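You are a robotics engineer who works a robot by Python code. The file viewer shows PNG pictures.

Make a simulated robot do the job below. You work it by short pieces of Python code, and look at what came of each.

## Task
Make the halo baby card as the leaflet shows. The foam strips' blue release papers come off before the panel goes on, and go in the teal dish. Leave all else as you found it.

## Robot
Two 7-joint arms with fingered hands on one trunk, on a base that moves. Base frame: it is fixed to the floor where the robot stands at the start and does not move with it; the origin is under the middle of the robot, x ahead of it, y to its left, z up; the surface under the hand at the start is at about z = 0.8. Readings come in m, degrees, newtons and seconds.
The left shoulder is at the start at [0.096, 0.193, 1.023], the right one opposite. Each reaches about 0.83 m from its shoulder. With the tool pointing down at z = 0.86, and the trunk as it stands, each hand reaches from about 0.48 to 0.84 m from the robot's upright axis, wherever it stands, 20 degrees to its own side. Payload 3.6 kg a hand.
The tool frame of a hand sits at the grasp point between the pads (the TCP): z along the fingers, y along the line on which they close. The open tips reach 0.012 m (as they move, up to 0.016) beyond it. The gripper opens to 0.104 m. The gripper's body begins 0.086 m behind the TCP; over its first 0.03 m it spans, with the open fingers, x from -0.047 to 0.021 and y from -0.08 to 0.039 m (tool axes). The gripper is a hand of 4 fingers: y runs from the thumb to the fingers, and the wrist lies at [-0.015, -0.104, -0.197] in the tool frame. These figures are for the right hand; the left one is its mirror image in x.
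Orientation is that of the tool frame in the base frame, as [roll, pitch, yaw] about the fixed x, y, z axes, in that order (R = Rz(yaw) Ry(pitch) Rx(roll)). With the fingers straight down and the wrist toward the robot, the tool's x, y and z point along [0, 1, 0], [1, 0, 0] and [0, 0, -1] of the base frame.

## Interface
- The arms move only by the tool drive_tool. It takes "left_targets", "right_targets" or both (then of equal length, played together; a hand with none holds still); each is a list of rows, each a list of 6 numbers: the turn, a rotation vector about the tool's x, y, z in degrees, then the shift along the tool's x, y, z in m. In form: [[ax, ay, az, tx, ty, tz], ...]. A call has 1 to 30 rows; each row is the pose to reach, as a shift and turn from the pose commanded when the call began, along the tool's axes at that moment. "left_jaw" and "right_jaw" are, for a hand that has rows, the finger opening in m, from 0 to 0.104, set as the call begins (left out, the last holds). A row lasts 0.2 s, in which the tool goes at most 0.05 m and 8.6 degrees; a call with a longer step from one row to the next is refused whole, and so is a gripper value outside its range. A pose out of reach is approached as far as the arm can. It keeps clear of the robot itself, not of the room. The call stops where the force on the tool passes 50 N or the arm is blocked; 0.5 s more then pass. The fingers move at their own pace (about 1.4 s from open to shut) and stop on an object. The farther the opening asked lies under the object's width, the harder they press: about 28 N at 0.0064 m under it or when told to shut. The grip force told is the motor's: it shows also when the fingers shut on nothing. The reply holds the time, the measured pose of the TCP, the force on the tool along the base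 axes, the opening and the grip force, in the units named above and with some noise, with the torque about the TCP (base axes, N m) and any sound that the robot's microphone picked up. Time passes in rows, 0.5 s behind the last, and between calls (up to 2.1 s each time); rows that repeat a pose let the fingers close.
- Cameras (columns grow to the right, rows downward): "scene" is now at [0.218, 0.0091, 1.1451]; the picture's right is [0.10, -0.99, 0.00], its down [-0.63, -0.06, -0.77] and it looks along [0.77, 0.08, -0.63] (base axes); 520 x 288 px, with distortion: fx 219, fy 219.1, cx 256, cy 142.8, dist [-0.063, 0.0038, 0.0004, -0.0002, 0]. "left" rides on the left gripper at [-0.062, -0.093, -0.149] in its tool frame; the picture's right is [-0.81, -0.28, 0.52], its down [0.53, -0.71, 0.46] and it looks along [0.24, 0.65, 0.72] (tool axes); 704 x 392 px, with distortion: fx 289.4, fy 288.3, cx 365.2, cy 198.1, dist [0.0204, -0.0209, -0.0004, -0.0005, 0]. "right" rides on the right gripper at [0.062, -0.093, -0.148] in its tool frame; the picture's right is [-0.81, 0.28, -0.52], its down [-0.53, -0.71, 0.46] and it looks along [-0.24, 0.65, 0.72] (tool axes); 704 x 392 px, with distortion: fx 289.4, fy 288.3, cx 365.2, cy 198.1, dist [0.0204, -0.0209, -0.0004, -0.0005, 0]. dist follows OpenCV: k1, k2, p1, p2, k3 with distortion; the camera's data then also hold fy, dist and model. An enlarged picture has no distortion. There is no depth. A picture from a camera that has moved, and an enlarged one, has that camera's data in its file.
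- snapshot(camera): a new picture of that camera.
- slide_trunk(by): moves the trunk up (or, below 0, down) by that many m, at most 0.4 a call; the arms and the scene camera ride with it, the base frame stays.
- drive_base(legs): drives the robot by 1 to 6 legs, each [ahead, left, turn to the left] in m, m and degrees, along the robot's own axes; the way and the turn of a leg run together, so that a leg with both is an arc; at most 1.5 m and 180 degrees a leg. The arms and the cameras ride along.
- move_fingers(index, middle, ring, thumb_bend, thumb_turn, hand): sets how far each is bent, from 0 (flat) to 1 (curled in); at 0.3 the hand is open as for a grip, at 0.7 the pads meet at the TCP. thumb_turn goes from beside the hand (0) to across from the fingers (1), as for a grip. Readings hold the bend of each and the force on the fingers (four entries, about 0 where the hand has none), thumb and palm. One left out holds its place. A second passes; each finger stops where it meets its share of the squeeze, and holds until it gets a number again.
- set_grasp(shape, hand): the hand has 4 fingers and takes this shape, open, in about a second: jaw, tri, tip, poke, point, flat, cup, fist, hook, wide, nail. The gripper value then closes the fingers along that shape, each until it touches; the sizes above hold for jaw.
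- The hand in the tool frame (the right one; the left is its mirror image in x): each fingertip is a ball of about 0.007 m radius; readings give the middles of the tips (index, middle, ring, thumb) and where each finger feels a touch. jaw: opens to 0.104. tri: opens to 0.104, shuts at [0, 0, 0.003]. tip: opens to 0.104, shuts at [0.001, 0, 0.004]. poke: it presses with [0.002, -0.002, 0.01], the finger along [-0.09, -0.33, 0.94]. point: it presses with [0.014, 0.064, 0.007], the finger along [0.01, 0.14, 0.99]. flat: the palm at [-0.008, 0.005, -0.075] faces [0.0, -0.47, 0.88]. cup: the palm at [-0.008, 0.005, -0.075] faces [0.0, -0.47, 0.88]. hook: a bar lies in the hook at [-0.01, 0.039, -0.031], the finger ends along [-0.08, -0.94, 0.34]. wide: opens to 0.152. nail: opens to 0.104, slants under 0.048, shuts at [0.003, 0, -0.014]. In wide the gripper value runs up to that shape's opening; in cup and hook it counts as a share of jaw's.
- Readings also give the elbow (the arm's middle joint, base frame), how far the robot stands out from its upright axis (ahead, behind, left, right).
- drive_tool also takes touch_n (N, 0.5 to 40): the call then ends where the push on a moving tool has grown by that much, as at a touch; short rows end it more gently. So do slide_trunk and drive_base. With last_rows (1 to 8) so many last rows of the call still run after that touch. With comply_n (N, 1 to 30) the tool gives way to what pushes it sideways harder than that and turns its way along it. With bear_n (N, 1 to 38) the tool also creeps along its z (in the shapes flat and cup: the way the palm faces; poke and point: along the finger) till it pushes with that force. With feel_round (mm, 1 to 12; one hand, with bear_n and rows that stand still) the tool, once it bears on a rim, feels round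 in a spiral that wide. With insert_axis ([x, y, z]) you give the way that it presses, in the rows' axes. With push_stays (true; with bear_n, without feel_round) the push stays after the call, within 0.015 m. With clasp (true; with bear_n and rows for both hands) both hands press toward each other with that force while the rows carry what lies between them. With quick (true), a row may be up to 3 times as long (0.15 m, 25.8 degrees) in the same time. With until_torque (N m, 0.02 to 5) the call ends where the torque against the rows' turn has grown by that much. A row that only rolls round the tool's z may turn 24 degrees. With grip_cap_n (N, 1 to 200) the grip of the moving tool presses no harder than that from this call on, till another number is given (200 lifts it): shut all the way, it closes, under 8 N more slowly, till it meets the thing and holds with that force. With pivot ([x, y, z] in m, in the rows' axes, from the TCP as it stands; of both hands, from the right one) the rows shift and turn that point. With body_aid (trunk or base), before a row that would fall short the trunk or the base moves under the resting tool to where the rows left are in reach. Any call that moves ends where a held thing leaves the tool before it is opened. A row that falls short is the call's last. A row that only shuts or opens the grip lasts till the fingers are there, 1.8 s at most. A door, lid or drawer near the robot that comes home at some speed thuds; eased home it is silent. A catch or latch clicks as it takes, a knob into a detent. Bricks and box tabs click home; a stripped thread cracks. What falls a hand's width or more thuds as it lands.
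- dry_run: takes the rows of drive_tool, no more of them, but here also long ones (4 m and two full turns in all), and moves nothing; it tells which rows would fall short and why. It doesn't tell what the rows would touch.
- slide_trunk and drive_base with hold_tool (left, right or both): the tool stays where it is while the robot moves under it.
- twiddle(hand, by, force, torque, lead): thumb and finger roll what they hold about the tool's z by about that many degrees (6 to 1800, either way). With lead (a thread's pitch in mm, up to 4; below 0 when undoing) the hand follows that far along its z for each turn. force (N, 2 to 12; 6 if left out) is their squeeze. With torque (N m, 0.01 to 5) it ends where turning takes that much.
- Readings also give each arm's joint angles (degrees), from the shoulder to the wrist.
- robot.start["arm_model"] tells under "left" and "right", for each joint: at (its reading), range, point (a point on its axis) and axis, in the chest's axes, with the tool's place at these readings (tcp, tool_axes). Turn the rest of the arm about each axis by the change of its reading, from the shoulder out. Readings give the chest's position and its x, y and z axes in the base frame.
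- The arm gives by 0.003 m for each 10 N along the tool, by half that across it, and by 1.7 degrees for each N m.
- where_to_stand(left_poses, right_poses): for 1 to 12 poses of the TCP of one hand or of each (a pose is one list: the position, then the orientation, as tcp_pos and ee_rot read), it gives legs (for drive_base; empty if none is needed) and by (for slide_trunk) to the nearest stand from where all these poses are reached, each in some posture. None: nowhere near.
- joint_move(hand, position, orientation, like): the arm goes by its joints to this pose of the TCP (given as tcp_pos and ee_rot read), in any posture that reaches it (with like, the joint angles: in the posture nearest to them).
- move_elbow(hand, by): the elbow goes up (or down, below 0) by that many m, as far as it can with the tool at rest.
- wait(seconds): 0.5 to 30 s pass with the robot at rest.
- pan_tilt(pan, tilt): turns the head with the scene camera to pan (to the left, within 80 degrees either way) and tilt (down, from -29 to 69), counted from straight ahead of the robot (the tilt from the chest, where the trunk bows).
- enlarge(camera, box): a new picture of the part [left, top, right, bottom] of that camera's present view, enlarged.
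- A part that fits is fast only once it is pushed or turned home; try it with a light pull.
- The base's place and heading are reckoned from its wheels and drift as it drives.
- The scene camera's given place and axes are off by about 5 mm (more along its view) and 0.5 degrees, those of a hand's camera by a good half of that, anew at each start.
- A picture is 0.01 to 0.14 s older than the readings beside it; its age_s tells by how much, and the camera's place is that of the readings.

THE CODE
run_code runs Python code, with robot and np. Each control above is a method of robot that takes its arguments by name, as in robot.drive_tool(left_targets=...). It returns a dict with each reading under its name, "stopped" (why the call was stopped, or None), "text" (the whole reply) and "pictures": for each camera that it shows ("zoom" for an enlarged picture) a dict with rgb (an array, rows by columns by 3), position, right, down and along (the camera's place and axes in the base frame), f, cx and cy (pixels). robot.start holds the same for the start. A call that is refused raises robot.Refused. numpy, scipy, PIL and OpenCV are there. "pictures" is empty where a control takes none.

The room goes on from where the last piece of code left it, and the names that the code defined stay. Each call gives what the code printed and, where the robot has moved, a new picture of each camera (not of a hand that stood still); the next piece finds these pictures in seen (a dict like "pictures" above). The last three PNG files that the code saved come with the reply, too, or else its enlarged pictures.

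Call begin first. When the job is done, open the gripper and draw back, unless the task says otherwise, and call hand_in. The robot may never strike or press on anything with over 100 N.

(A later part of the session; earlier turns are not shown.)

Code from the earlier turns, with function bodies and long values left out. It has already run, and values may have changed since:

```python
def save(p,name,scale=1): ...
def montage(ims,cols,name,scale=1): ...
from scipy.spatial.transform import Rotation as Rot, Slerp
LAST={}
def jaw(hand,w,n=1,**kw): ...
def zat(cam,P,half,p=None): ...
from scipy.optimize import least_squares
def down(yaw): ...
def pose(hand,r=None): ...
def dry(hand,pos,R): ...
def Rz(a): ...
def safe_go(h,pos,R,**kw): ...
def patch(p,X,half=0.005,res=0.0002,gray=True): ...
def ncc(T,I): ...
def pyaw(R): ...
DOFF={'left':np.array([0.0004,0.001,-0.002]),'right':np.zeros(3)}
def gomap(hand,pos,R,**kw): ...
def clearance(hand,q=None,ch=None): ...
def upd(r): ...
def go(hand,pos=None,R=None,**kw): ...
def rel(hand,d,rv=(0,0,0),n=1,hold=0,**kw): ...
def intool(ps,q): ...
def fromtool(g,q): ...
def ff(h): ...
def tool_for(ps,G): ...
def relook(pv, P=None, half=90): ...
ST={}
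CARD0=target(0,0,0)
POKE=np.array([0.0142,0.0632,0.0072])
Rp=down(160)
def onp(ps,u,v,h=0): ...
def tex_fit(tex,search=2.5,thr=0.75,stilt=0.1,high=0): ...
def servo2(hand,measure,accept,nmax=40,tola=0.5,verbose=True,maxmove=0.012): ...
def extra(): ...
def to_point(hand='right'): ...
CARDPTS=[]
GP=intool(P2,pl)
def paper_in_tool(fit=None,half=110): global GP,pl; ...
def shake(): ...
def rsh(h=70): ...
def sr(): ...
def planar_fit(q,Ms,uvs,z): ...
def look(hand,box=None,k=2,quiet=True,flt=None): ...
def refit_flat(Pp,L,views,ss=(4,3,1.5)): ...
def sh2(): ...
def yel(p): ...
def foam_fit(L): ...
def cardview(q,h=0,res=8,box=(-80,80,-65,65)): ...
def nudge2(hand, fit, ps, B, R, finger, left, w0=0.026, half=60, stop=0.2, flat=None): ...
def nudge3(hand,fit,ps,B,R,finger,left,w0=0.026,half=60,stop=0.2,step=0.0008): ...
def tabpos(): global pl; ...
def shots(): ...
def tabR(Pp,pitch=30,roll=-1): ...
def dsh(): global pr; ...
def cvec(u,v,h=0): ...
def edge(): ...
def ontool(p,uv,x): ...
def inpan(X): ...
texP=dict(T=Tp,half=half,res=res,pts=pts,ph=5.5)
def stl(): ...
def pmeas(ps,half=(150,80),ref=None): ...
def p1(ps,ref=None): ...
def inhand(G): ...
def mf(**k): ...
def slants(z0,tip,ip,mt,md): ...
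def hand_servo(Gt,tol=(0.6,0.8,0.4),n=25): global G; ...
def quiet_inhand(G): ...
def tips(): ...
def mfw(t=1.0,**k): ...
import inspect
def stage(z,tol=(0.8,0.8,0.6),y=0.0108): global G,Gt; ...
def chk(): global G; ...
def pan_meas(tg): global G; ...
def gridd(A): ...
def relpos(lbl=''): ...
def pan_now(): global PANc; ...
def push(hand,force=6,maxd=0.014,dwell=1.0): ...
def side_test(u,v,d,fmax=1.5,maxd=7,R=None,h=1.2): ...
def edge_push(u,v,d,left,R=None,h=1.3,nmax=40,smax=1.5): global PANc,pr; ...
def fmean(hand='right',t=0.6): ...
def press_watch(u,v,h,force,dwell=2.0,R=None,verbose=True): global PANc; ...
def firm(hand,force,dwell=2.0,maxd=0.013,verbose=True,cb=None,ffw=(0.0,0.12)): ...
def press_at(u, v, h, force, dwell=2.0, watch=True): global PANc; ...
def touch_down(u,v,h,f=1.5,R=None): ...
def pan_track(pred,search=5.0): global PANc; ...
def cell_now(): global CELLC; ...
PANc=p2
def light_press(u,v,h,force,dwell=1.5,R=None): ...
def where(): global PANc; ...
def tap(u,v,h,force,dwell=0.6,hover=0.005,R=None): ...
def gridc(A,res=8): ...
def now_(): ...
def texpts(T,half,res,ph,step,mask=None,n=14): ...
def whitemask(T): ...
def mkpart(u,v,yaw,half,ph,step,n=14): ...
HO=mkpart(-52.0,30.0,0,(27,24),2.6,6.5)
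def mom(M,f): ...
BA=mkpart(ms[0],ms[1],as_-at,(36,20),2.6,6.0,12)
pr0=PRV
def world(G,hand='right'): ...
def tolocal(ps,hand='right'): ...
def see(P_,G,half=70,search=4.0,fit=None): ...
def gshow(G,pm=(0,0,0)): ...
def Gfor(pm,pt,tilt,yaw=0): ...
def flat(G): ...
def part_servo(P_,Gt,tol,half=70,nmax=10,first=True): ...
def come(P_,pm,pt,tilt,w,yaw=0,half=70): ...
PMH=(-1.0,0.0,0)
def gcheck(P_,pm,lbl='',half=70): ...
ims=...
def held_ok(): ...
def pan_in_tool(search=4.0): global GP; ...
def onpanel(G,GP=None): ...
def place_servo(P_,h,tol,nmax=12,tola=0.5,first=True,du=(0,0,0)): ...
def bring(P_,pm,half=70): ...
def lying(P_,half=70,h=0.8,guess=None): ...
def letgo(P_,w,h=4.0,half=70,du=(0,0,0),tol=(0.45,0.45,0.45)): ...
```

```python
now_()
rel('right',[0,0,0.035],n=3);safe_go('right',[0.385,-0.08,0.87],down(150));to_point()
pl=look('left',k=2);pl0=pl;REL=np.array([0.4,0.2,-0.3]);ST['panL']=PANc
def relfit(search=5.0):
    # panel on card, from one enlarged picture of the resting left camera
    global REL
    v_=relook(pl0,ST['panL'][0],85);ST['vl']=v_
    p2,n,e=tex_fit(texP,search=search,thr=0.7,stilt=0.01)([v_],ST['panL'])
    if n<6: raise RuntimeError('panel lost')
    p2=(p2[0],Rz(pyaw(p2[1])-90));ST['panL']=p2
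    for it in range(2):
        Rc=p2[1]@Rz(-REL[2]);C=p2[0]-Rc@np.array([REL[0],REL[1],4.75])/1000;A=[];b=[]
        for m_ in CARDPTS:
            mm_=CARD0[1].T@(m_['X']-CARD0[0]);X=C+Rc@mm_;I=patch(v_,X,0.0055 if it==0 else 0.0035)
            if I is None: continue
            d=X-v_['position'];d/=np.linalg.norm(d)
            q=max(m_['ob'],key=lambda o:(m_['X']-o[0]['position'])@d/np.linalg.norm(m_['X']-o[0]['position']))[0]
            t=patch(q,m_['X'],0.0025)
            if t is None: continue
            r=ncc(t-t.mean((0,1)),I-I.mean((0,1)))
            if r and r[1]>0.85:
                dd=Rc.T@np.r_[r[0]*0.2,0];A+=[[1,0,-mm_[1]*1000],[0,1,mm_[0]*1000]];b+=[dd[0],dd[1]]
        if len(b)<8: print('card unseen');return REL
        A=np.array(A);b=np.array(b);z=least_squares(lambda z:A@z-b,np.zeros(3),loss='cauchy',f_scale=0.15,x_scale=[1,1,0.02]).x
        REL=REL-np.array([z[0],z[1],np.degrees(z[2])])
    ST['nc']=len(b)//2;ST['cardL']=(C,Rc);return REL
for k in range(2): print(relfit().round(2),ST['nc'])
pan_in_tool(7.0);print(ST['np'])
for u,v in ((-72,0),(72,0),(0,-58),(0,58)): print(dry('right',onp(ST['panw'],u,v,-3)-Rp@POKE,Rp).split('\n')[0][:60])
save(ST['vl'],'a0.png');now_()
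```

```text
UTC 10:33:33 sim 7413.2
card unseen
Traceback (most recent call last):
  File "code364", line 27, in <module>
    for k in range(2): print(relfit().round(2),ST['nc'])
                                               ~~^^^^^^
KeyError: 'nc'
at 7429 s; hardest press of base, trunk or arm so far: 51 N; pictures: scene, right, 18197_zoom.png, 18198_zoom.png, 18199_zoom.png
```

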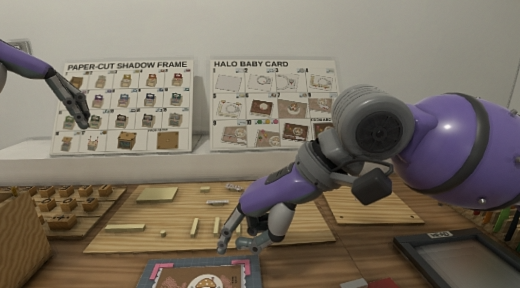

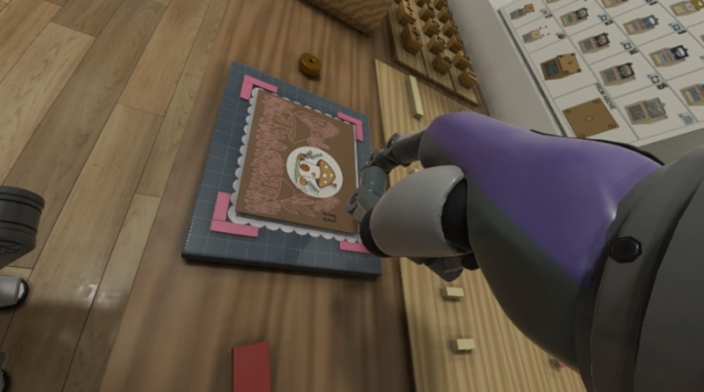

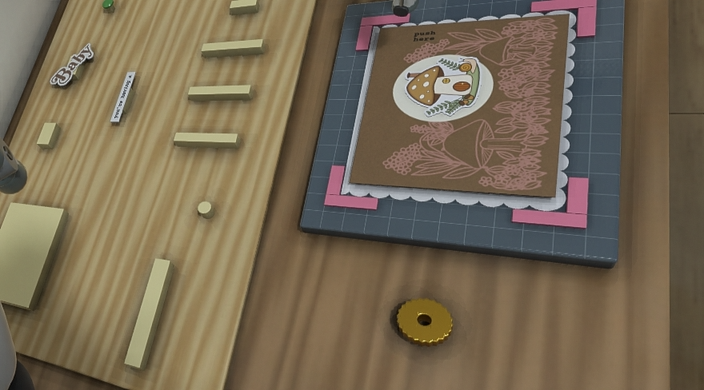

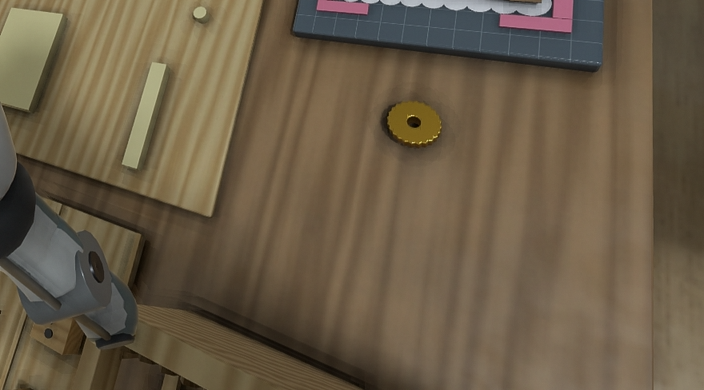

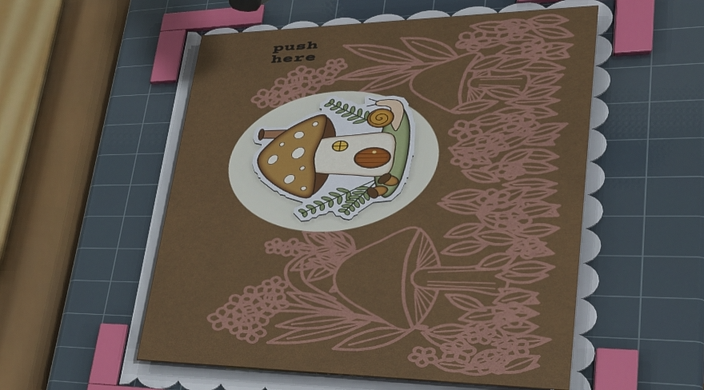

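```python
src=inspect.getsource(relfit).replace("ST['panL'][0],85)","ST['panL'][0],115)").replace('r[1]>0.85','r[1]>0.8');exec(src)
for k in range(2): print(relfit().round(2),ST.get('nc'))
pan_in_tool(7.0);print(ST['np'])
for u,v in ((-72,0),(72,0),(0,-58),(0,58)): print(dry('right',onp(ST['panw'],u,v,-3)-Rp@POKE,Rp).split('\n')[0][:60])
save(ST['vl'],'a0.png');now_()
```

```text
[ 0.29 -0.29 -0.45] 10
[ 0.3  -0.3  -0.44] 10
(35, np.float64(0.03))
every row is in reach
every row is in reach
every row is in reach
every row is in reach
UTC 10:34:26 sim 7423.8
at 7436 s; hardest press of base, trunk or arm so far: 51 N; pictures: scene, a0.png
```

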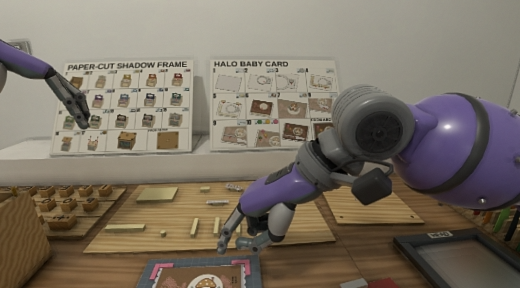

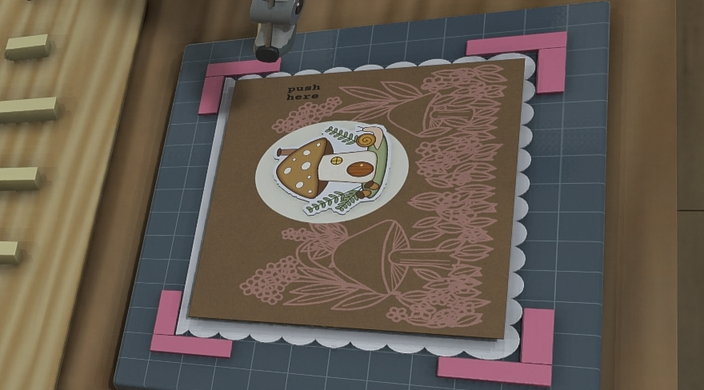

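```python
now_()
def fin(search=4.0):
    pan_in_tool(search);a=ST['panw'];c,Rq=pose('right');return a[1].T@(c+Rq@POKE-a[0])*1000
def fmove(d,**k): return rel('right',ST['panw'][1]@np.array(d,float)*0.001,**k)
def fgoto(u,v,h,R=None,tol=(1.0,0.5),n=5):
    R=Rp if R is None else R;a=ST['panw']
    go('right',onp(a,u,v,h+12)-R@POKE,R);t=fin(6.0);fmove(np.array([u,v,h+5])-t,n=2);t=fin();fmove(np.array([u,v,h+0.5])-t,n=3)
    for k in range(n):
        t=fin();e=np.array([u,v,h])-t
        if np.linalg.norm(e[:2])<tol[0] and abs(e[2])<tol[1]: break
        fmove(e*0.9,n=1,hold=1)
    return t
def ptest(side=None,want=None,lev=None,fmax=0.7):
    # gentle push on an edge of the panel; True if it holds
    r0=relfit().copy()
    if side is None: side=0 if abs(r0[0])>abs(r0[1]) else 1
    s=-np.sign(r0[side]) or 1;d=np.zeros(2);d[side]=s;goal=max(abs(r0[side])+0.0,0.7) if want is None else want
    nrm=np.array([-d[1],d[0]]);lev=np.clip(r0[2]/(0.02*goal),-20,20) if lev is None else lev
    p=-d*((63.35,49.65)[side]+10)+nrm*lev;h=-3.0
    t=fgoto(p[0],p[1],h);out=None
    for i in range(30):
        gap=-(t[:2]@d)-(63.35,49.65)[side]-6.3;r=relfit() if gap<1.5 else r0;mv=(r-r0)[:2]@d;f=ff('right')[0]
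        if mv>goal-0.3: out=False;break
        if f>fmax and gap<1.5: out=True;break
        side_=nrm*(lev-t[:2]@nrm)*0.4;dz=np.clip((h-t[2])*0.5,-0.3,0.6);st_=np.clip(gap*0.7,0.55,2.0) if gap>0.5 else np.clip((goal-mv)*0.5,0.5,2.0)
        fmove(np.r_[d*st_+side_,dz],n=1,hold=1);t=fin()
    print('test: holds' if out else 'test: loose' if out is False else 'test: ?','force',f,'moved',round(mv,2),'finger',t.round(1),LAST.get('right_touch',[None])[0],end=' ')
    fmove(np.r_[-d*3,1],n=2);rel('right',[0,0,0.025],n=3);fin(6.0);print('now',relfit().round(2));return out
def ptap(u,v,force,dwell=0.6,h=0.0,hover=0.004):
    a=ST['panw'];tp=onp(a,u,v,h)+[0,0,hover]-Rp@(POKE+[0.0005,0.002,0])
    go('right',tp,Rp,step=0.02)
    D=hover+0.001+force*0.0008
    rel('right',[0,-0.1*D,-D],n=int(D/0.0012),touch_n=force-1.5);x=extra()
    f=fmean('right',dwell);x+=extra()
    for k in range(4):
        if f[2]>0.85*force: break
        d=min(0.004,(force-f[2])*0.0007);rel('right',[0,-0.12*d+f[1]*0.00015,-d],n=2);f=fmean('right',dwell);x+=extra()
    d=f[2]*0.0008
    rel('right',[0,0.12*d,d+0.001],n=max(3,int(d/0.003)));x+=extra();rel('right',[0,0,0.005],n=1)
    print((u,v),f.round(1),*[s for s in x if not s.startswith('stopped')],end='; ');return f
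go('right',onp(ST['panw'],52,22,20)-Rp@POKE,Rp);fin(6.0)
for u,v in [(52,22),(52,0),(52,-22),(32,-25),(12,-25),(-10,-25),(-32,-25),(-32,0),(-32,25),(-16,25),(-18,39),(0,39),(20,39)]: ptap(u,v,12)
rel('right',[0,0,0.02],n=2);fin(6.0);print();ptest();now_()
```

```text
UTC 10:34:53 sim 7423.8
(52, 22) [ 0.  -0.  11.4]; (52, 0) [ 0.6 -1.4 12.5]; (52, -22) [-1.2 -0.4 10.9]; (32, -25) [ 0.3 -1.1 10.9]; (12, -25) [-0.6 -1.7 12.1]; (-10, -25) [-0.3  0.3 12.6]; (-32, -25) [-0.2 -0.7 11.2]; (-32, 0) [ 0.2 -0.6 11.1]; (-32, 25) [ 0.2 -0.8 13.3]; right t=7537.0 pos=[0.3994, -0.0338, 0.8245] rot=[179.8, -0.5, 160.5] F=[0.5, 0.2, 1.0] w=0.0963 gf=0.0 ff=[0.0, 0.0, 0.0, 0.0, 0.0, 0.0]
   err [ 0.0011 -0.0026 -0.0011]
(-16, 25) [ 0.2 -0.2 11.1]; (-18, 39) [-1.1 -0.3 11.4]; (0, 39) [ 0.2  0.6 10.9]; (20, 39) [-0.2 -0.8 11.4]; 
test: loose force 0.0 moved 3.03 finger [-70.7 -19.6  -2.3] None now [ 2.18 -0.07  0.45]
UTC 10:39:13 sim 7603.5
at 7605 s; hardest press of base, trunk or arm so far: 51 N; pictures: scene, right, 18349_zoom.png, 18352_zoom.png, 18353_zoom.png
```

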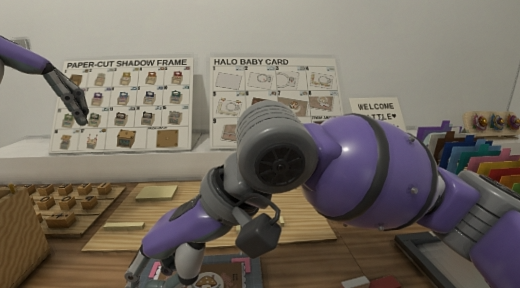

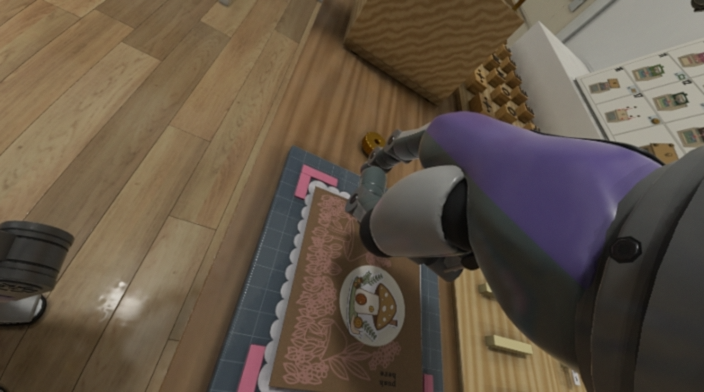

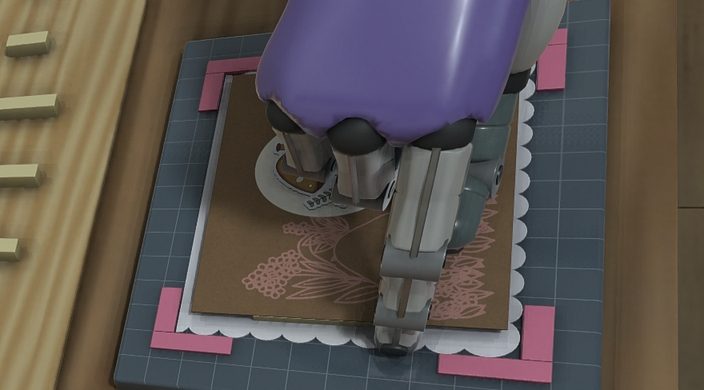

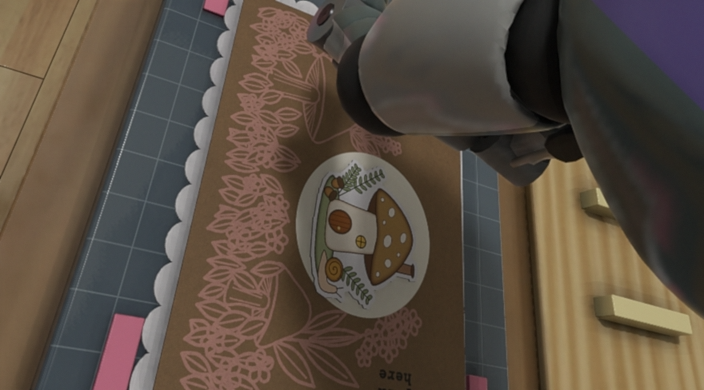

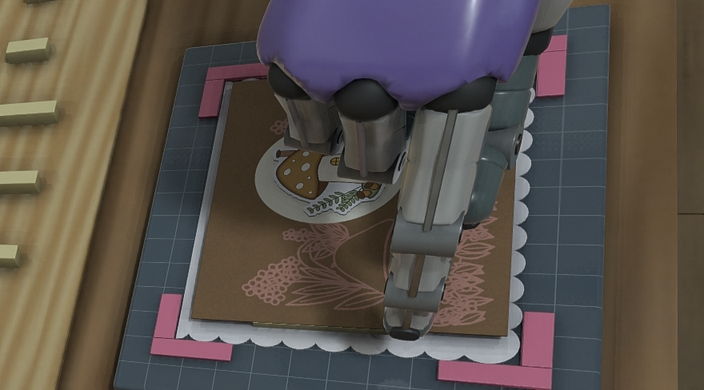

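```python
now_()
src=inspect.getsource(ptest).replace('-6.3;r=relfit() if gap<1.5 else r0','-7.0;r=relfit() if gap<2.5 else r0').replace('[side]+10)','[side]+11)').replace('np.clip(gap*0.7,0.55,2.0)','np.clip(gap*0.6,0.55,1.5)').replace('np.clip((goal-mv)*0.5,0.5,2.0)','np.clip((goal-mv)*0.4,0.5,1.5)');exec(src)
ptest(0)
def partL(P_,h=0.8):
    # part on panel, from the resting left camera
    relfit();a=ST['panL'];u,v,yw=P_['at'];v_=ST['vl']
    p2,n,e=tex_fit(P_['tex'],search=3.0,thr=0.65,stilt=0.01)([v_],(onp(a,u,v,h),a[1]@Rz(yw)))
    if n<3: raise RuntimeError('part lost')
    o=np.array(v_['position']);X=o+(p2[0]-o)*(a[0][2]+h/1000-o[2])/(p2[0][2]-o[2])
    P_['at']=np.r_[(a[1].T@(X-a[0])*1000)[:2],(pyaw(p2[1])-pyaw(a[1])+180)%360-180];return P_['at']
def ktest(P_,edge,d,goal=0.7,fmax=1.6,maxin=2.5):
    # slide the fingertip along the panel against the part's edge
    d=np.array(d,float);nrm=np.array([-d[1],d[0]]);a0=partL(P_).copy();r0=REL.copy();E=a0[:2]+edge;p=E-d*7.5
    t=fgoto(p[0],p[1],1.2,tol=(1.0,0.6));out=None;mv=0
    for i in range(30):
        f=ff('right')[0];gap=(E-t[:2])@d-3.8
        if gap<2.5:
            try: a=partL(P_);mv=(a-a0)[:2]@d
            except RuntimeError: pass
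        pm=(REL-r0)[:2]@d;print('    ',t.round(1),f,round(mv,2),round(pm,2))
        if mv>goal-0.3: out=False;break
        if pm>0.6 or gap<-maxin or (f>fmax and gap<0): out=True;break
        dz=-0.5 if f<0.25 else 0.5 if f>0.9 and gap>0.5 else 0
        fmove(np.r_[d*(0.6 if f>=0.2 else 0)+nrm*((p-t[:2])@nrm)*0.4,dz],n=1,hold=1);t=fin()
    fmove(np.r_[-d*2,2],n=2);rel('right',[0,0,0.025],n=3);fin(6.0)
    print('part holds' if out else 'part loose' if out is False else '?',(partL(P_)-P_['tgt']).round(2),'panel',REL.round(2));return out
print((partL(HO)-HO['tgt']).round(2))
go('right',onp(ST['panw'],10.5,8,20)-Rp@POKE,Rp);fin(6.0);ptap(10.5,8,3.5,dwell=1.0,h=0.8);rel('right',[0,0,0.015],n=2);fin(6.0)
ktest(HO,(0,-20.2),(0,1));now_()
```

```text
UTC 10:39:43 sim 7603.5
right t=7609.6 pos=[0.3508, -0.1173, 0.8292] rot=[179.7, 0.2, 160.1] F=[0.2, 0.9, 1.0] w=0.096 gf=0.1 ff=[0.1, 0.1, 0.0, 0.0, 0.1, 0.1]
   err [-0.0029 -0.0008 -0.0019]
test: loose force 0.1 moved 1.97 finger [69.4 -9.8 -2.8] None now [ 0.15  0.02 -0.11]
[ 0.15 -0.29 -0.07]
(10.5, 8) [-0.3 -0.4  5.1];      [ 11.3 -19.6   1.1] 1.2 0 0.0
     [ 10.7 -19.5   1. ] 0.6 0 0.0
     [ 10.9 -18.7   1.4] 0.5 0 0.0
     [ 11.1 -17.6   1.4] 0.4 0.01 0.12
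     [ 11.  -16.6   1.2] 0.2 0.01 0.13
     [ 11.  -15.6   1.2] 1.6 0.01 0.18
     [ 11.  -15.9   1.8] 1.3 0.02 0.36
     [ 11.4 -15.5   1.6] 1.9 0.01 1.02
part holds [ 0.16 -0.3  -0.05] panel [-0.29  1.19  0.2 ]
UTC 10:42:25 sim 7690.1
at 7692 s; hardest press of base, trunk or arm so far: 51 N; pictures: scene, right, 18435_zoom.png, 18438_zoom.png, 18439_zoom.png
```

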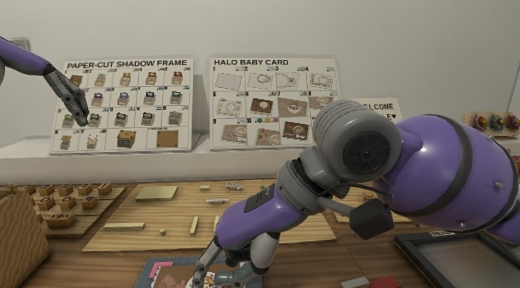

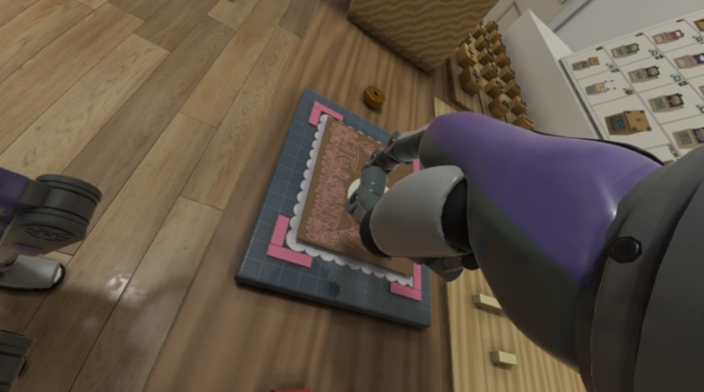

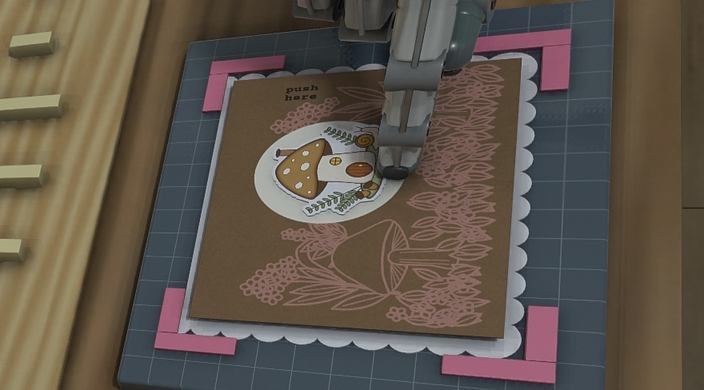

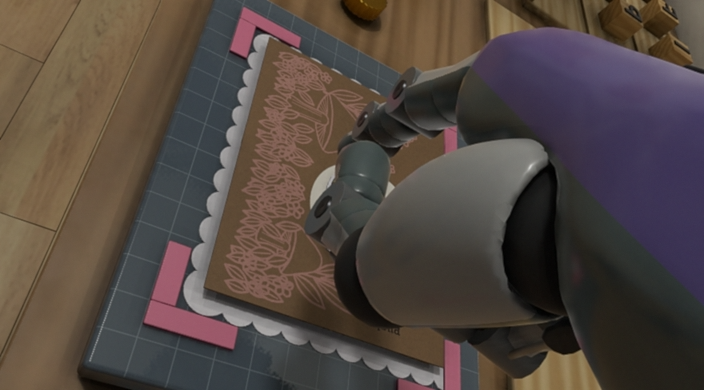

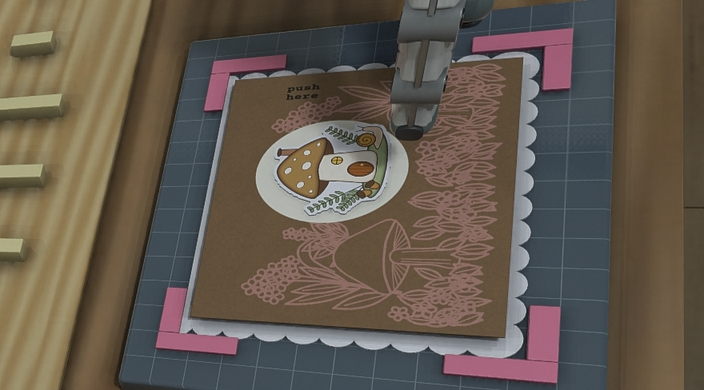

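```python
now_()
ptest(1)
for u,v in [(-55,0.4),(-30.2,-40.8)]:
    r=relfit();go('right',onp(ST['panw'],u-r[0],v-r[1],18)-Rp@POKE,Rp);fin(6.0);fmove([0,0,-10],n=2);fin()
    ptap(u-r[0]+1,v-r[1],4.0,dwell=1.0);rel('right',[0,0,0.015],n=2);fin(6.0)
    if ptest(): break
now_()
```

```text
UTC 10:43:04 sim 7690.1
test: loose force 0.0 moved 1.23 finger [ 8.6 55.3 -3.1] None now [ 0.08 -0.07 -0.42]
(np.float64(-54.08952769367494), np.float64(0.4764994666711013)) [ 0.2 -0.6  5.9]; right t=7748.6 pos=[0.3861, -0.1184, 0.8341] rot=[180.0, 0.0, 160.3] F=[-0.3, -0.2, 1.2] w=0.0959 gf=0.0 ff=[0.0, 0.0, 0.0, 0.0, 0.0, 0.0]
   err [ 0.0033 -0.0009  0.0026]
test: loose force 0.2 moved 0.61 finger [69.3 20.1 -3.1] None now [-0.46 -0.09 -0.13]
(np.float64(-28.746560598930536), np.float64(-40.71003568429217)) [-0.2 -0.9  3.8]; right t=7795.7 pos=[0.367, 0.0351, 0.8359] rot=[-179.8, 0.0, 159.9] F=[0.6, -0.7, -0.1] w=0.0002 gf=0.0 ff=[0.0, 0.1, 0.1, 0.1, 0.0, 0.0]
   err [-0.0022  0.0005  0.0036]
test: loose force 0.0 moved 0.44 finger [-71.7 -13.   -2.9] None now [-0.14 -0.24 -0.19]
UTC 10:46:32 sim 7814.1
at 7816 s; hardest press of base, trunk or arm so far: 51 N; pictures: scene, right, 18560_zoom.png, 18563_zoom.png, 18564_zoom.png
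```

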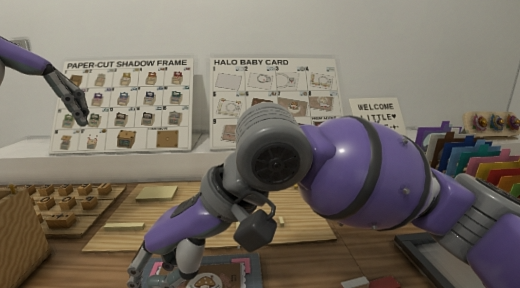

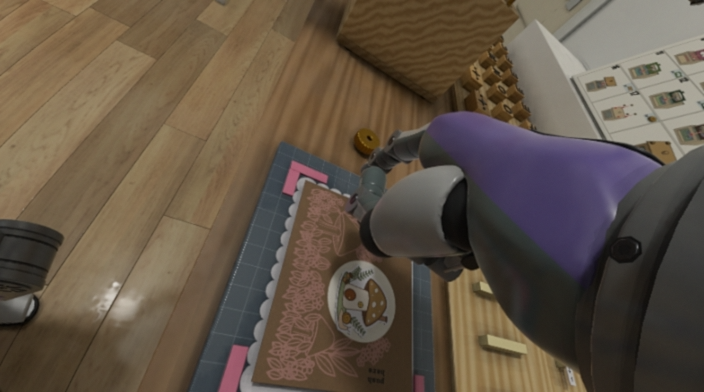

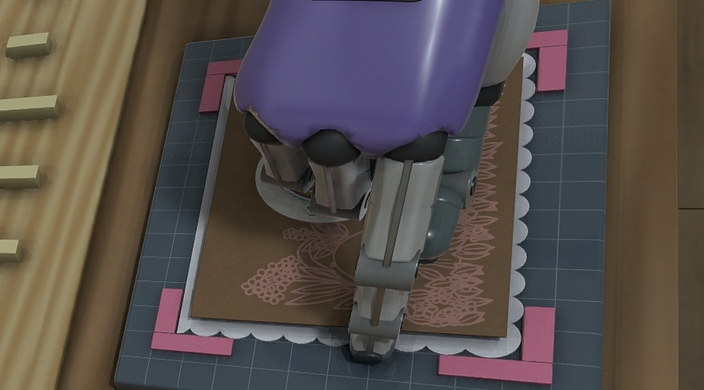

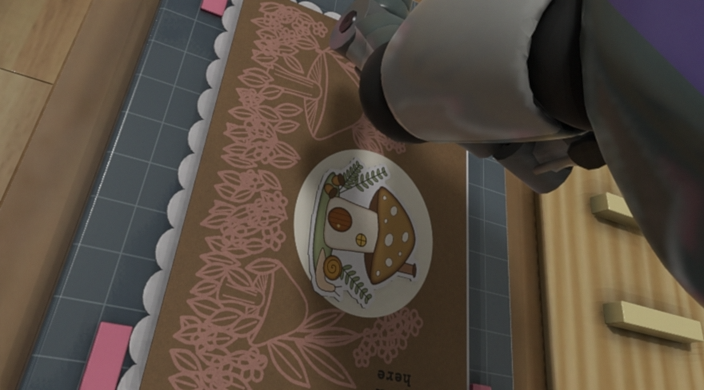

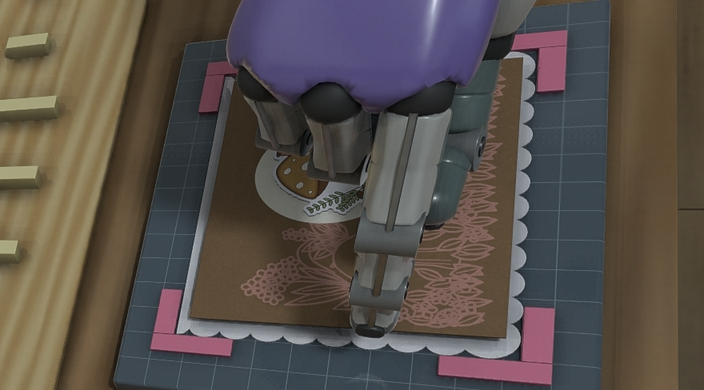

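```python
now_()
for u,v in [(31.2,-40.7),(-46,40.8)]:
    r=relfit();go('right',onp(ST['panw'],u-r[0],v-r[1],18)-Rp@POKE,Rp);fin(6.0);fmove([0,0,-10],n=2);fin()
    ptap(round(u-r[0],1),round(v-r[1],1),4.5,dwell=1.0);rel('right',[0,0,0.015],n=2);fin(6.0)
    if ptest(1,want=1.0): break
now_()
```

```text
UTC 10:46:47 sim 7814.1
(np.float64(31.3), np.float64(-40.5)) [ 0.7 -0.5  4.7]; piece not found
Traceback (most recent call last):
  File "code369", line 5, in <module>
    if ptest(1,want=1.0): break
       ~~~~~^^^^^^^^^^^^
  File "code366", line 7, in fgoto
    go('right',onp(a,u,v,h+12)-R@POKE,R);t=fin(6.0);fmove(np.array([u,v,h+5])-t,n=2);t=fin();fmove(np.array([u,v,h+0.5])-t,n=3)
                                           ~~~^^^^^
  File "code366", line 3, in fin
    pan_in_tool(search);a=ST['panw'];c,Rq=pose('right');return a[1].T@(c+Rq@POKE-a[0])*1000
    ~~~~~~~~~~~^^^^^^^^
  File "code362", line 7, in pan_in_tool
    if n<6: raise RuntimeError('panel lost')
            ^^^^^^^^^^^^^^^^^^^^^^^^^^^^^^^^
RuntimeError: panel lost
at 7837 s; hardest press of base, trunk or arm so far: 51 N; pictures: scene, right, 18579_zoom.png, 18580_zoom.png, 18582_zoom.png
```

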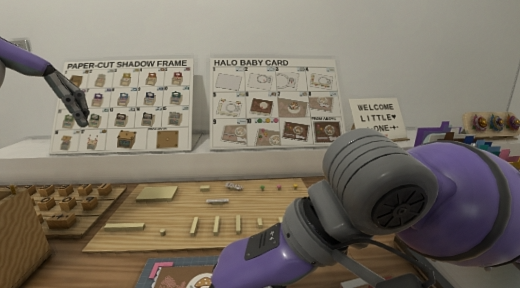

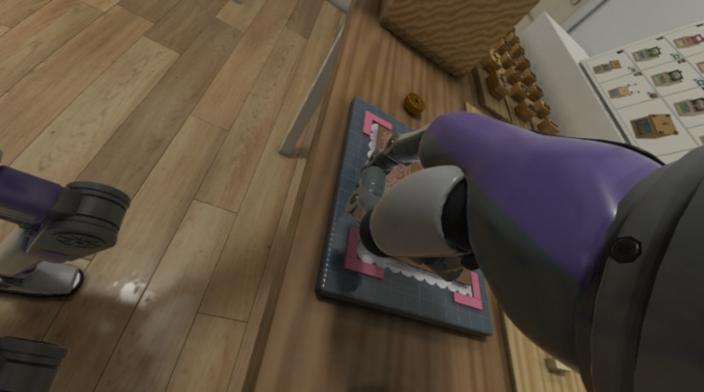

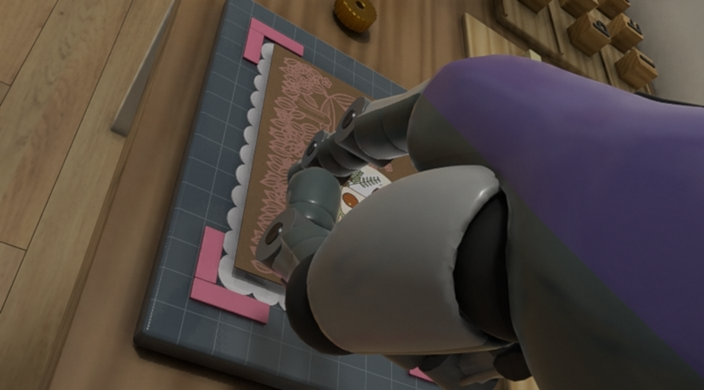

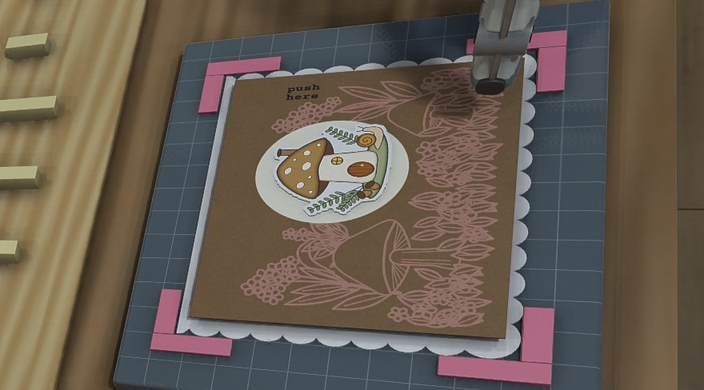

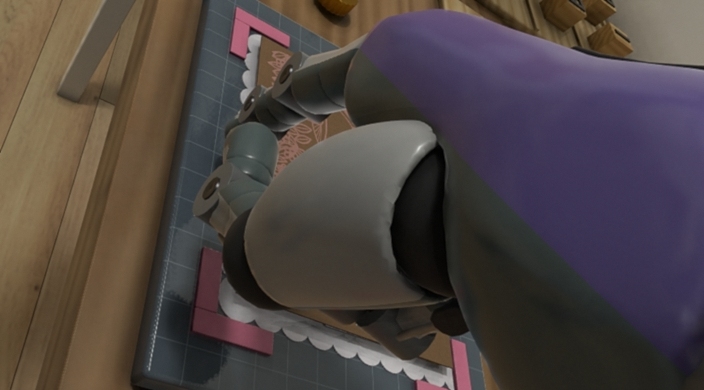

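```python
rel('right',[0,0,0.01],n=2);go('right',onp(ST['panw'],20,0,20)-Rp@POKE,Rp);fin(6.0)
if not ptest(0,want=1.0):
    u,v=-46,40.8
    r=relfit();go('right',onp(ST['panw'],u-r[0],v-r[1],18)-Rp@POKE,Rp);fin(6.0);fmove([0,0,-10],n=2);fin()
    ptap(round(u-r[0],1),round(v-r[1],1),4.5,dwell=1.0);rel('right',[0,0,0.015],n=2);fin(6.0)
    ptest(0)
now_()
```

```text
test: loose force 0.1 moved 1.59 finger [-71.6  -7.4  -3. ] None now [ 1.37  0.07 -0.5 ]
(np.float64(-47.4), np.float64(40.7)) [-0.1  0.8  4.1]; test: loose force 0.0 moved 1.74 finger [68.9 17.3 -2.6] None now [-0.33 -0.09 -0.06]
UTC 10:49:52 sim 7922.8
at 7924 s; hardest press of base, trunk or arm so far: 51 N; pictures: scene, right, 18666_zoom.png, 18669_zoom.png, 18670_zoom.png
```

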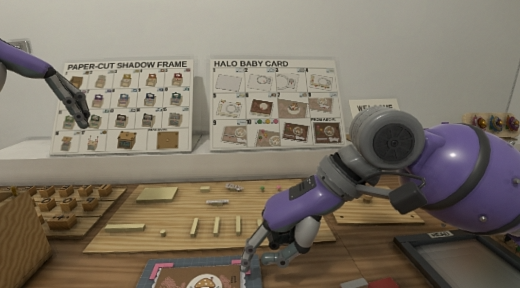

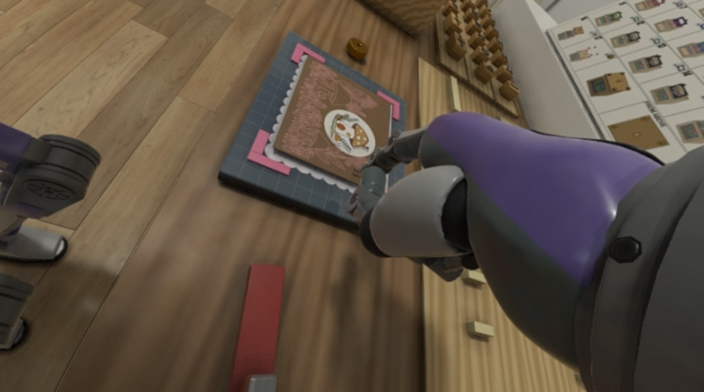

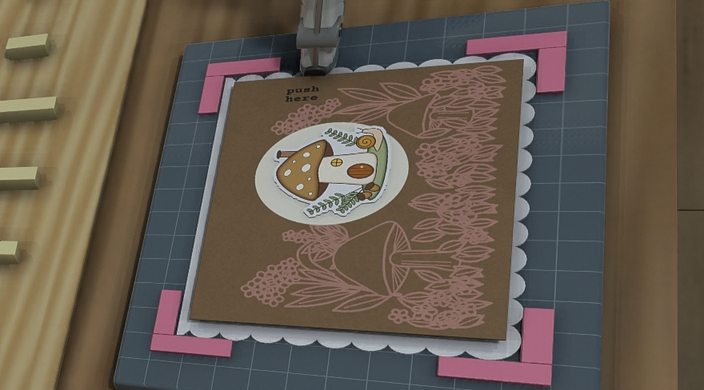

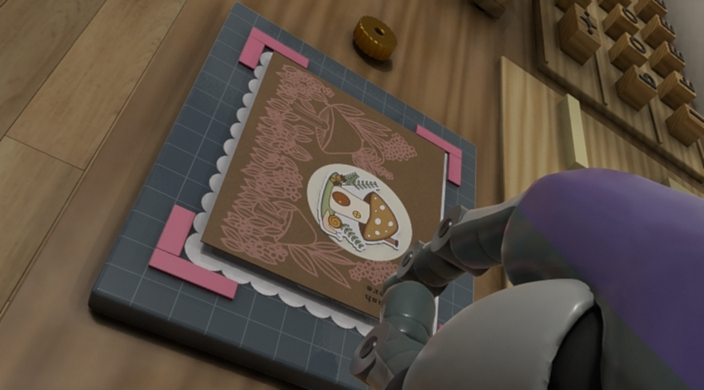

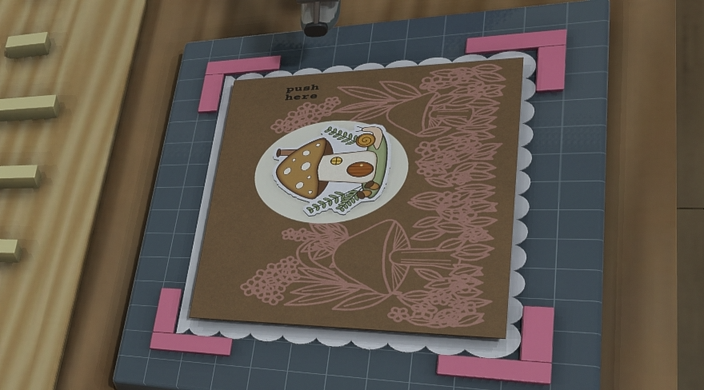

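```python
now_()
def to_nail(w):
    p0=pose('right')[0]
    if p0[2]<0.86: rel('right',[0,0,0.868-p0[2]],n=3)
    upd(robot.set_grasp(shape='nail',hand='right'));jaw('right',w,2,grip_cap_n=3)
PANc=(ST['panw'][0]+DOFF['right'],ST['panw'][1])
rel('right',[0,0,0.03],n=2);safe_go('right',[0.47,-0.06,0.875],down(110));to_nail(0.029)
PMB=(-13.5,-0.2,0)
ok=come(BA,PMB,(2.6,-0.9,-7.8),-0.7,0.029)
ims=[ST['v'],zat('left',BA['ps'][0],35)];montage(ims,2,'a0.png');now_()
```

```text
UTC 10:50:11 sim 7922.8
[ 1.39 -0.99 15.31] [ 0.4 -1.5  0.5] (6, np.float64(0.14))
   0 [ 1.41 -1.98 -2.11] [ 0.14  0.02 -0.43] [0. 0.] 0.0
   1 [0.01 0.71 1.42] [ 0.14  0.02 -0.54] [0. 0.] -0.3
   2 [ 0.66  0.99 -1.29] [-0.19  0.25  0.13] [0.1 0. ] -0.1
servo ok after 2 [ 0.66  0.99 -1.29] [-0.19  0.25  0.13]
   0 [-0.21  1.39  0.57] [ 0.05 -0.28 -0.4 ] [0. 0.] -0.1
   1 [-0.54 -0.6  -0.37] [ 0.07 -0.42 -0.32] [0. 0.] -0.8
servo ok after 1 [-0.54 -0.6  -0.37] [ 0.07 -0.42 -0.32]
[ 2.45 -0.08 -8.21] [ 0.7 -0.  -0.3] (6, np.float64(0.04)) [0. 0.]
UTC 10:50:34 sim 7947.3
at 7949 s; hardest press of base, trunk or arm so far: 51 N; pictures: scene, right, a0.png
```

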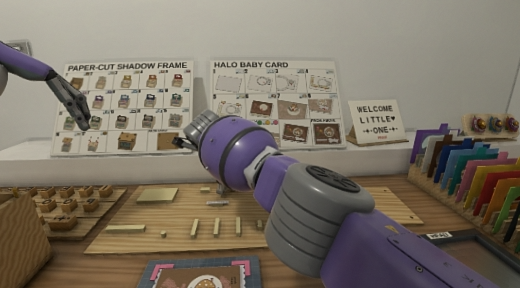

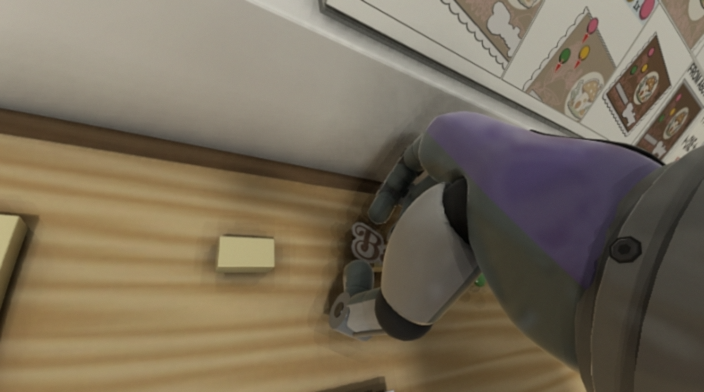

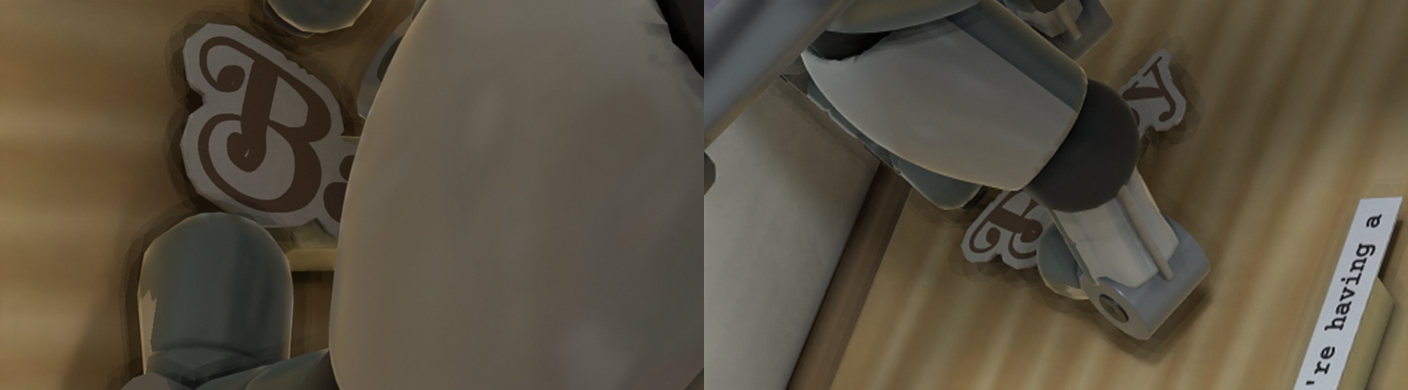

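```python
M2=BA['M'].copy();M2[:,int(M2.shape[1]//2-3*8):]=0
BA['tex']['pts']=list(BA['tex']['pts'])+texpts(BA['tex']['T'],None,0.125,2.6,3.6,M2,14)
def pinch(P_,pm,w1,w2,cap=3,half=70):
    gcheck(P_,pm,'open',half);jaw('right',w1,4,grip_cap_n=cap);gcheck(P_,pm,'near',half)
    jaw('right',w2,8,grip_cap_n=cap);gcheck(P_,pm,'shut',half);ims=[ST['v'],zat('left',P_['ps'][0],35)]
    if ff('right')[[0,4]].min()>0.5:
        rel('right',[0,0,0.005],n=4,hold=1);gcheck(P_,pm,'up5',half);upd(robot.wait(seconds=2));gcheck(P_,pm,'wait',half);ims+=[ST['v'],zat('left',P_['ps'][0],35)]
    montage(ims,2,'a0.png');now_()
pinch(BA,PMB,0.0225,0.010)
```

```text
open 0.03 [0. 0.] [ 2.49 -0.23 -8.1 ] [ 0.9 -0.1 -0.2] (16, np.float64(0.06)) None []
near 0.0222 [0. 0.] [ 2.54 -0.28 -8.21] [ 1.2 -0.3 -0.3] (15, np.float64(0.09)) None []
shut 0.0169 [3.8 4.1] [ 2.84 -1.14 -7.44] [ 0.8 -1.4 -0.6] (9, np.float64(0.09)) None []
up5 0.0169 [3.9 3.8] [ 2.82 -1.1  -7.39] [ 0.9 -1.3 -0.6] (9, np.float64(0.09)) None []
wait 0.0169 [3.9 3.9] [ 2.81 -1.09 -7.37] [ 0.9 -1.3 -0.6] (9, np.float64(0.08)) None []
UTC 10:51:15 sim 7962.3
at 7964 s; hardest press of base, trunk or arm so far: 51 N; pictures: scene, right, a0.png
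```

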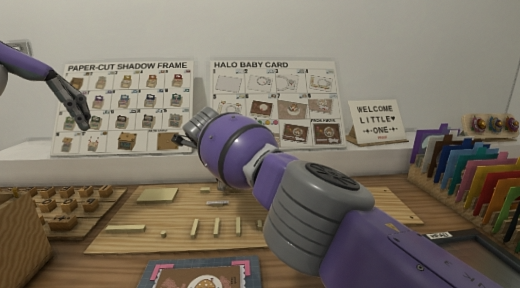

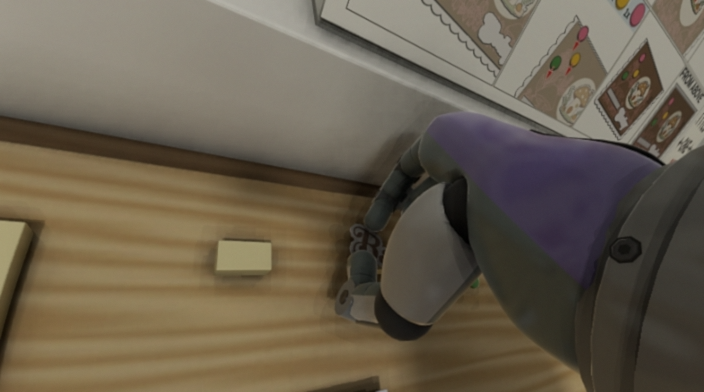

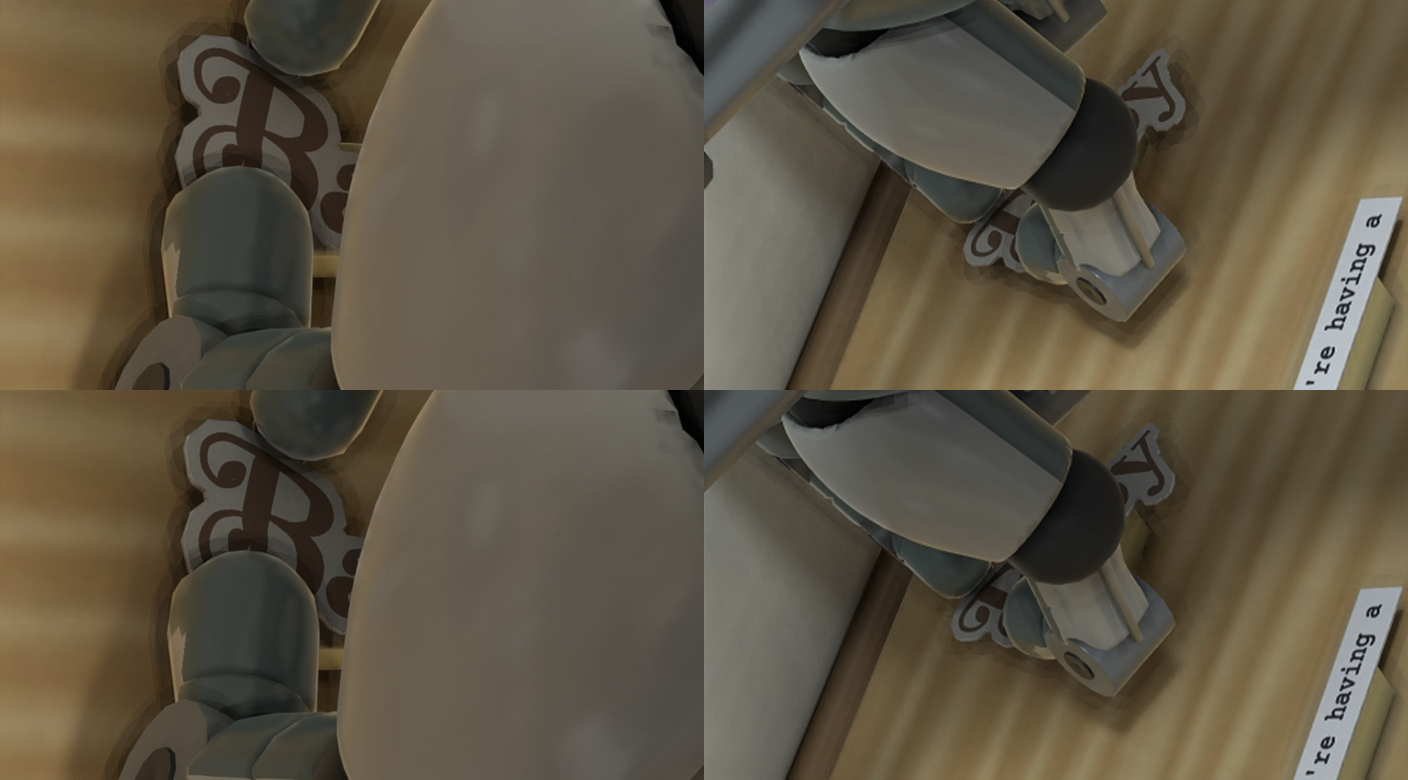

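```python
bring(BA,PMB)
letgo(BA,0.0245,h=4.2);ims=[ST['vp']]
rel('right',[0,0,0.025],n=2);go('right',[0.42,-0.09,0.87],down(110));print((partL(BA)-BA['tgt']).round(2),REL.round(2));ims.append(ST['vl']);montage(ims,2,'a0.png');now_()
```

```text
shaken 0.0168 [3.5 3.5] [ 2.87 -1.   -7.41] [ 0.9 -0.3 -0.7] (9, np.float64(0.11)) None []
carried 0.0168 [3.8 3.6] [ 2.91 -0.55 -6.86] [ 1.4 -0.6 -0.1] (12, np.float64(0.24)) None []
[ 24.8  -34.56  23.68  -0.78] (20, np.float64(0.02))
   0 [-0.92 -1.07 -0.83] [0.13 0.17 0.23] [3.8 3.6] -0.8
   1 [0.73 0.5  0.51] [0.13 0.17 0.18] [3.8 3.7] -0.2
servo ok after 1 [0.73 0.5  0.51] [0.13 0.17 0.18]
 0.0168 [3.8 3.7] [ 2.88 -0.5  -6.8 ] [ 1.3 -0.7 -0.1] (12, np.float64(0.17)) None []
   0 [-0.17  1.09  0.82] [ 0.02 -0.05  0.23] [3.9 3.7] 0.9
   1 [-0.23  0.16 -0.16] [-0.06 -0.11  0.19] [3.9 3.7] 0.0
servo ok after 1 [-0.23  0.16 -0.16] [-0.06 -0.11  0.19]
before [ 24.32 -33.59   4.04   0.19] [3.9 3.7]
[0.1 0. ] []
lies at [ 24.16 -34.04   0.96] off [-0.39 -0.29  0.96] raw h 1.49 (16, np.float64(0.12))
right t=7995.2 pos=[0.4225, -0.089, 0.8668] rot=[179.9, -0.2, 110.3] F=[0.3, -0.5, 0.1] w=0.0238 gf=0.1 ff=[0.0, 0.0, 0.0, 0.0, 0.0, 0.1]
   err [ 0.0025  0.001  -0.0032]
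[-0.66 -0.44  1.01] [-0.33 -0.06 -0.04]
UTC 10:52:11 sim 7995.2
at 7996 s; hardest press of base, trunk or arm so far: 51 N; pictures: scene, right, a0.png
```

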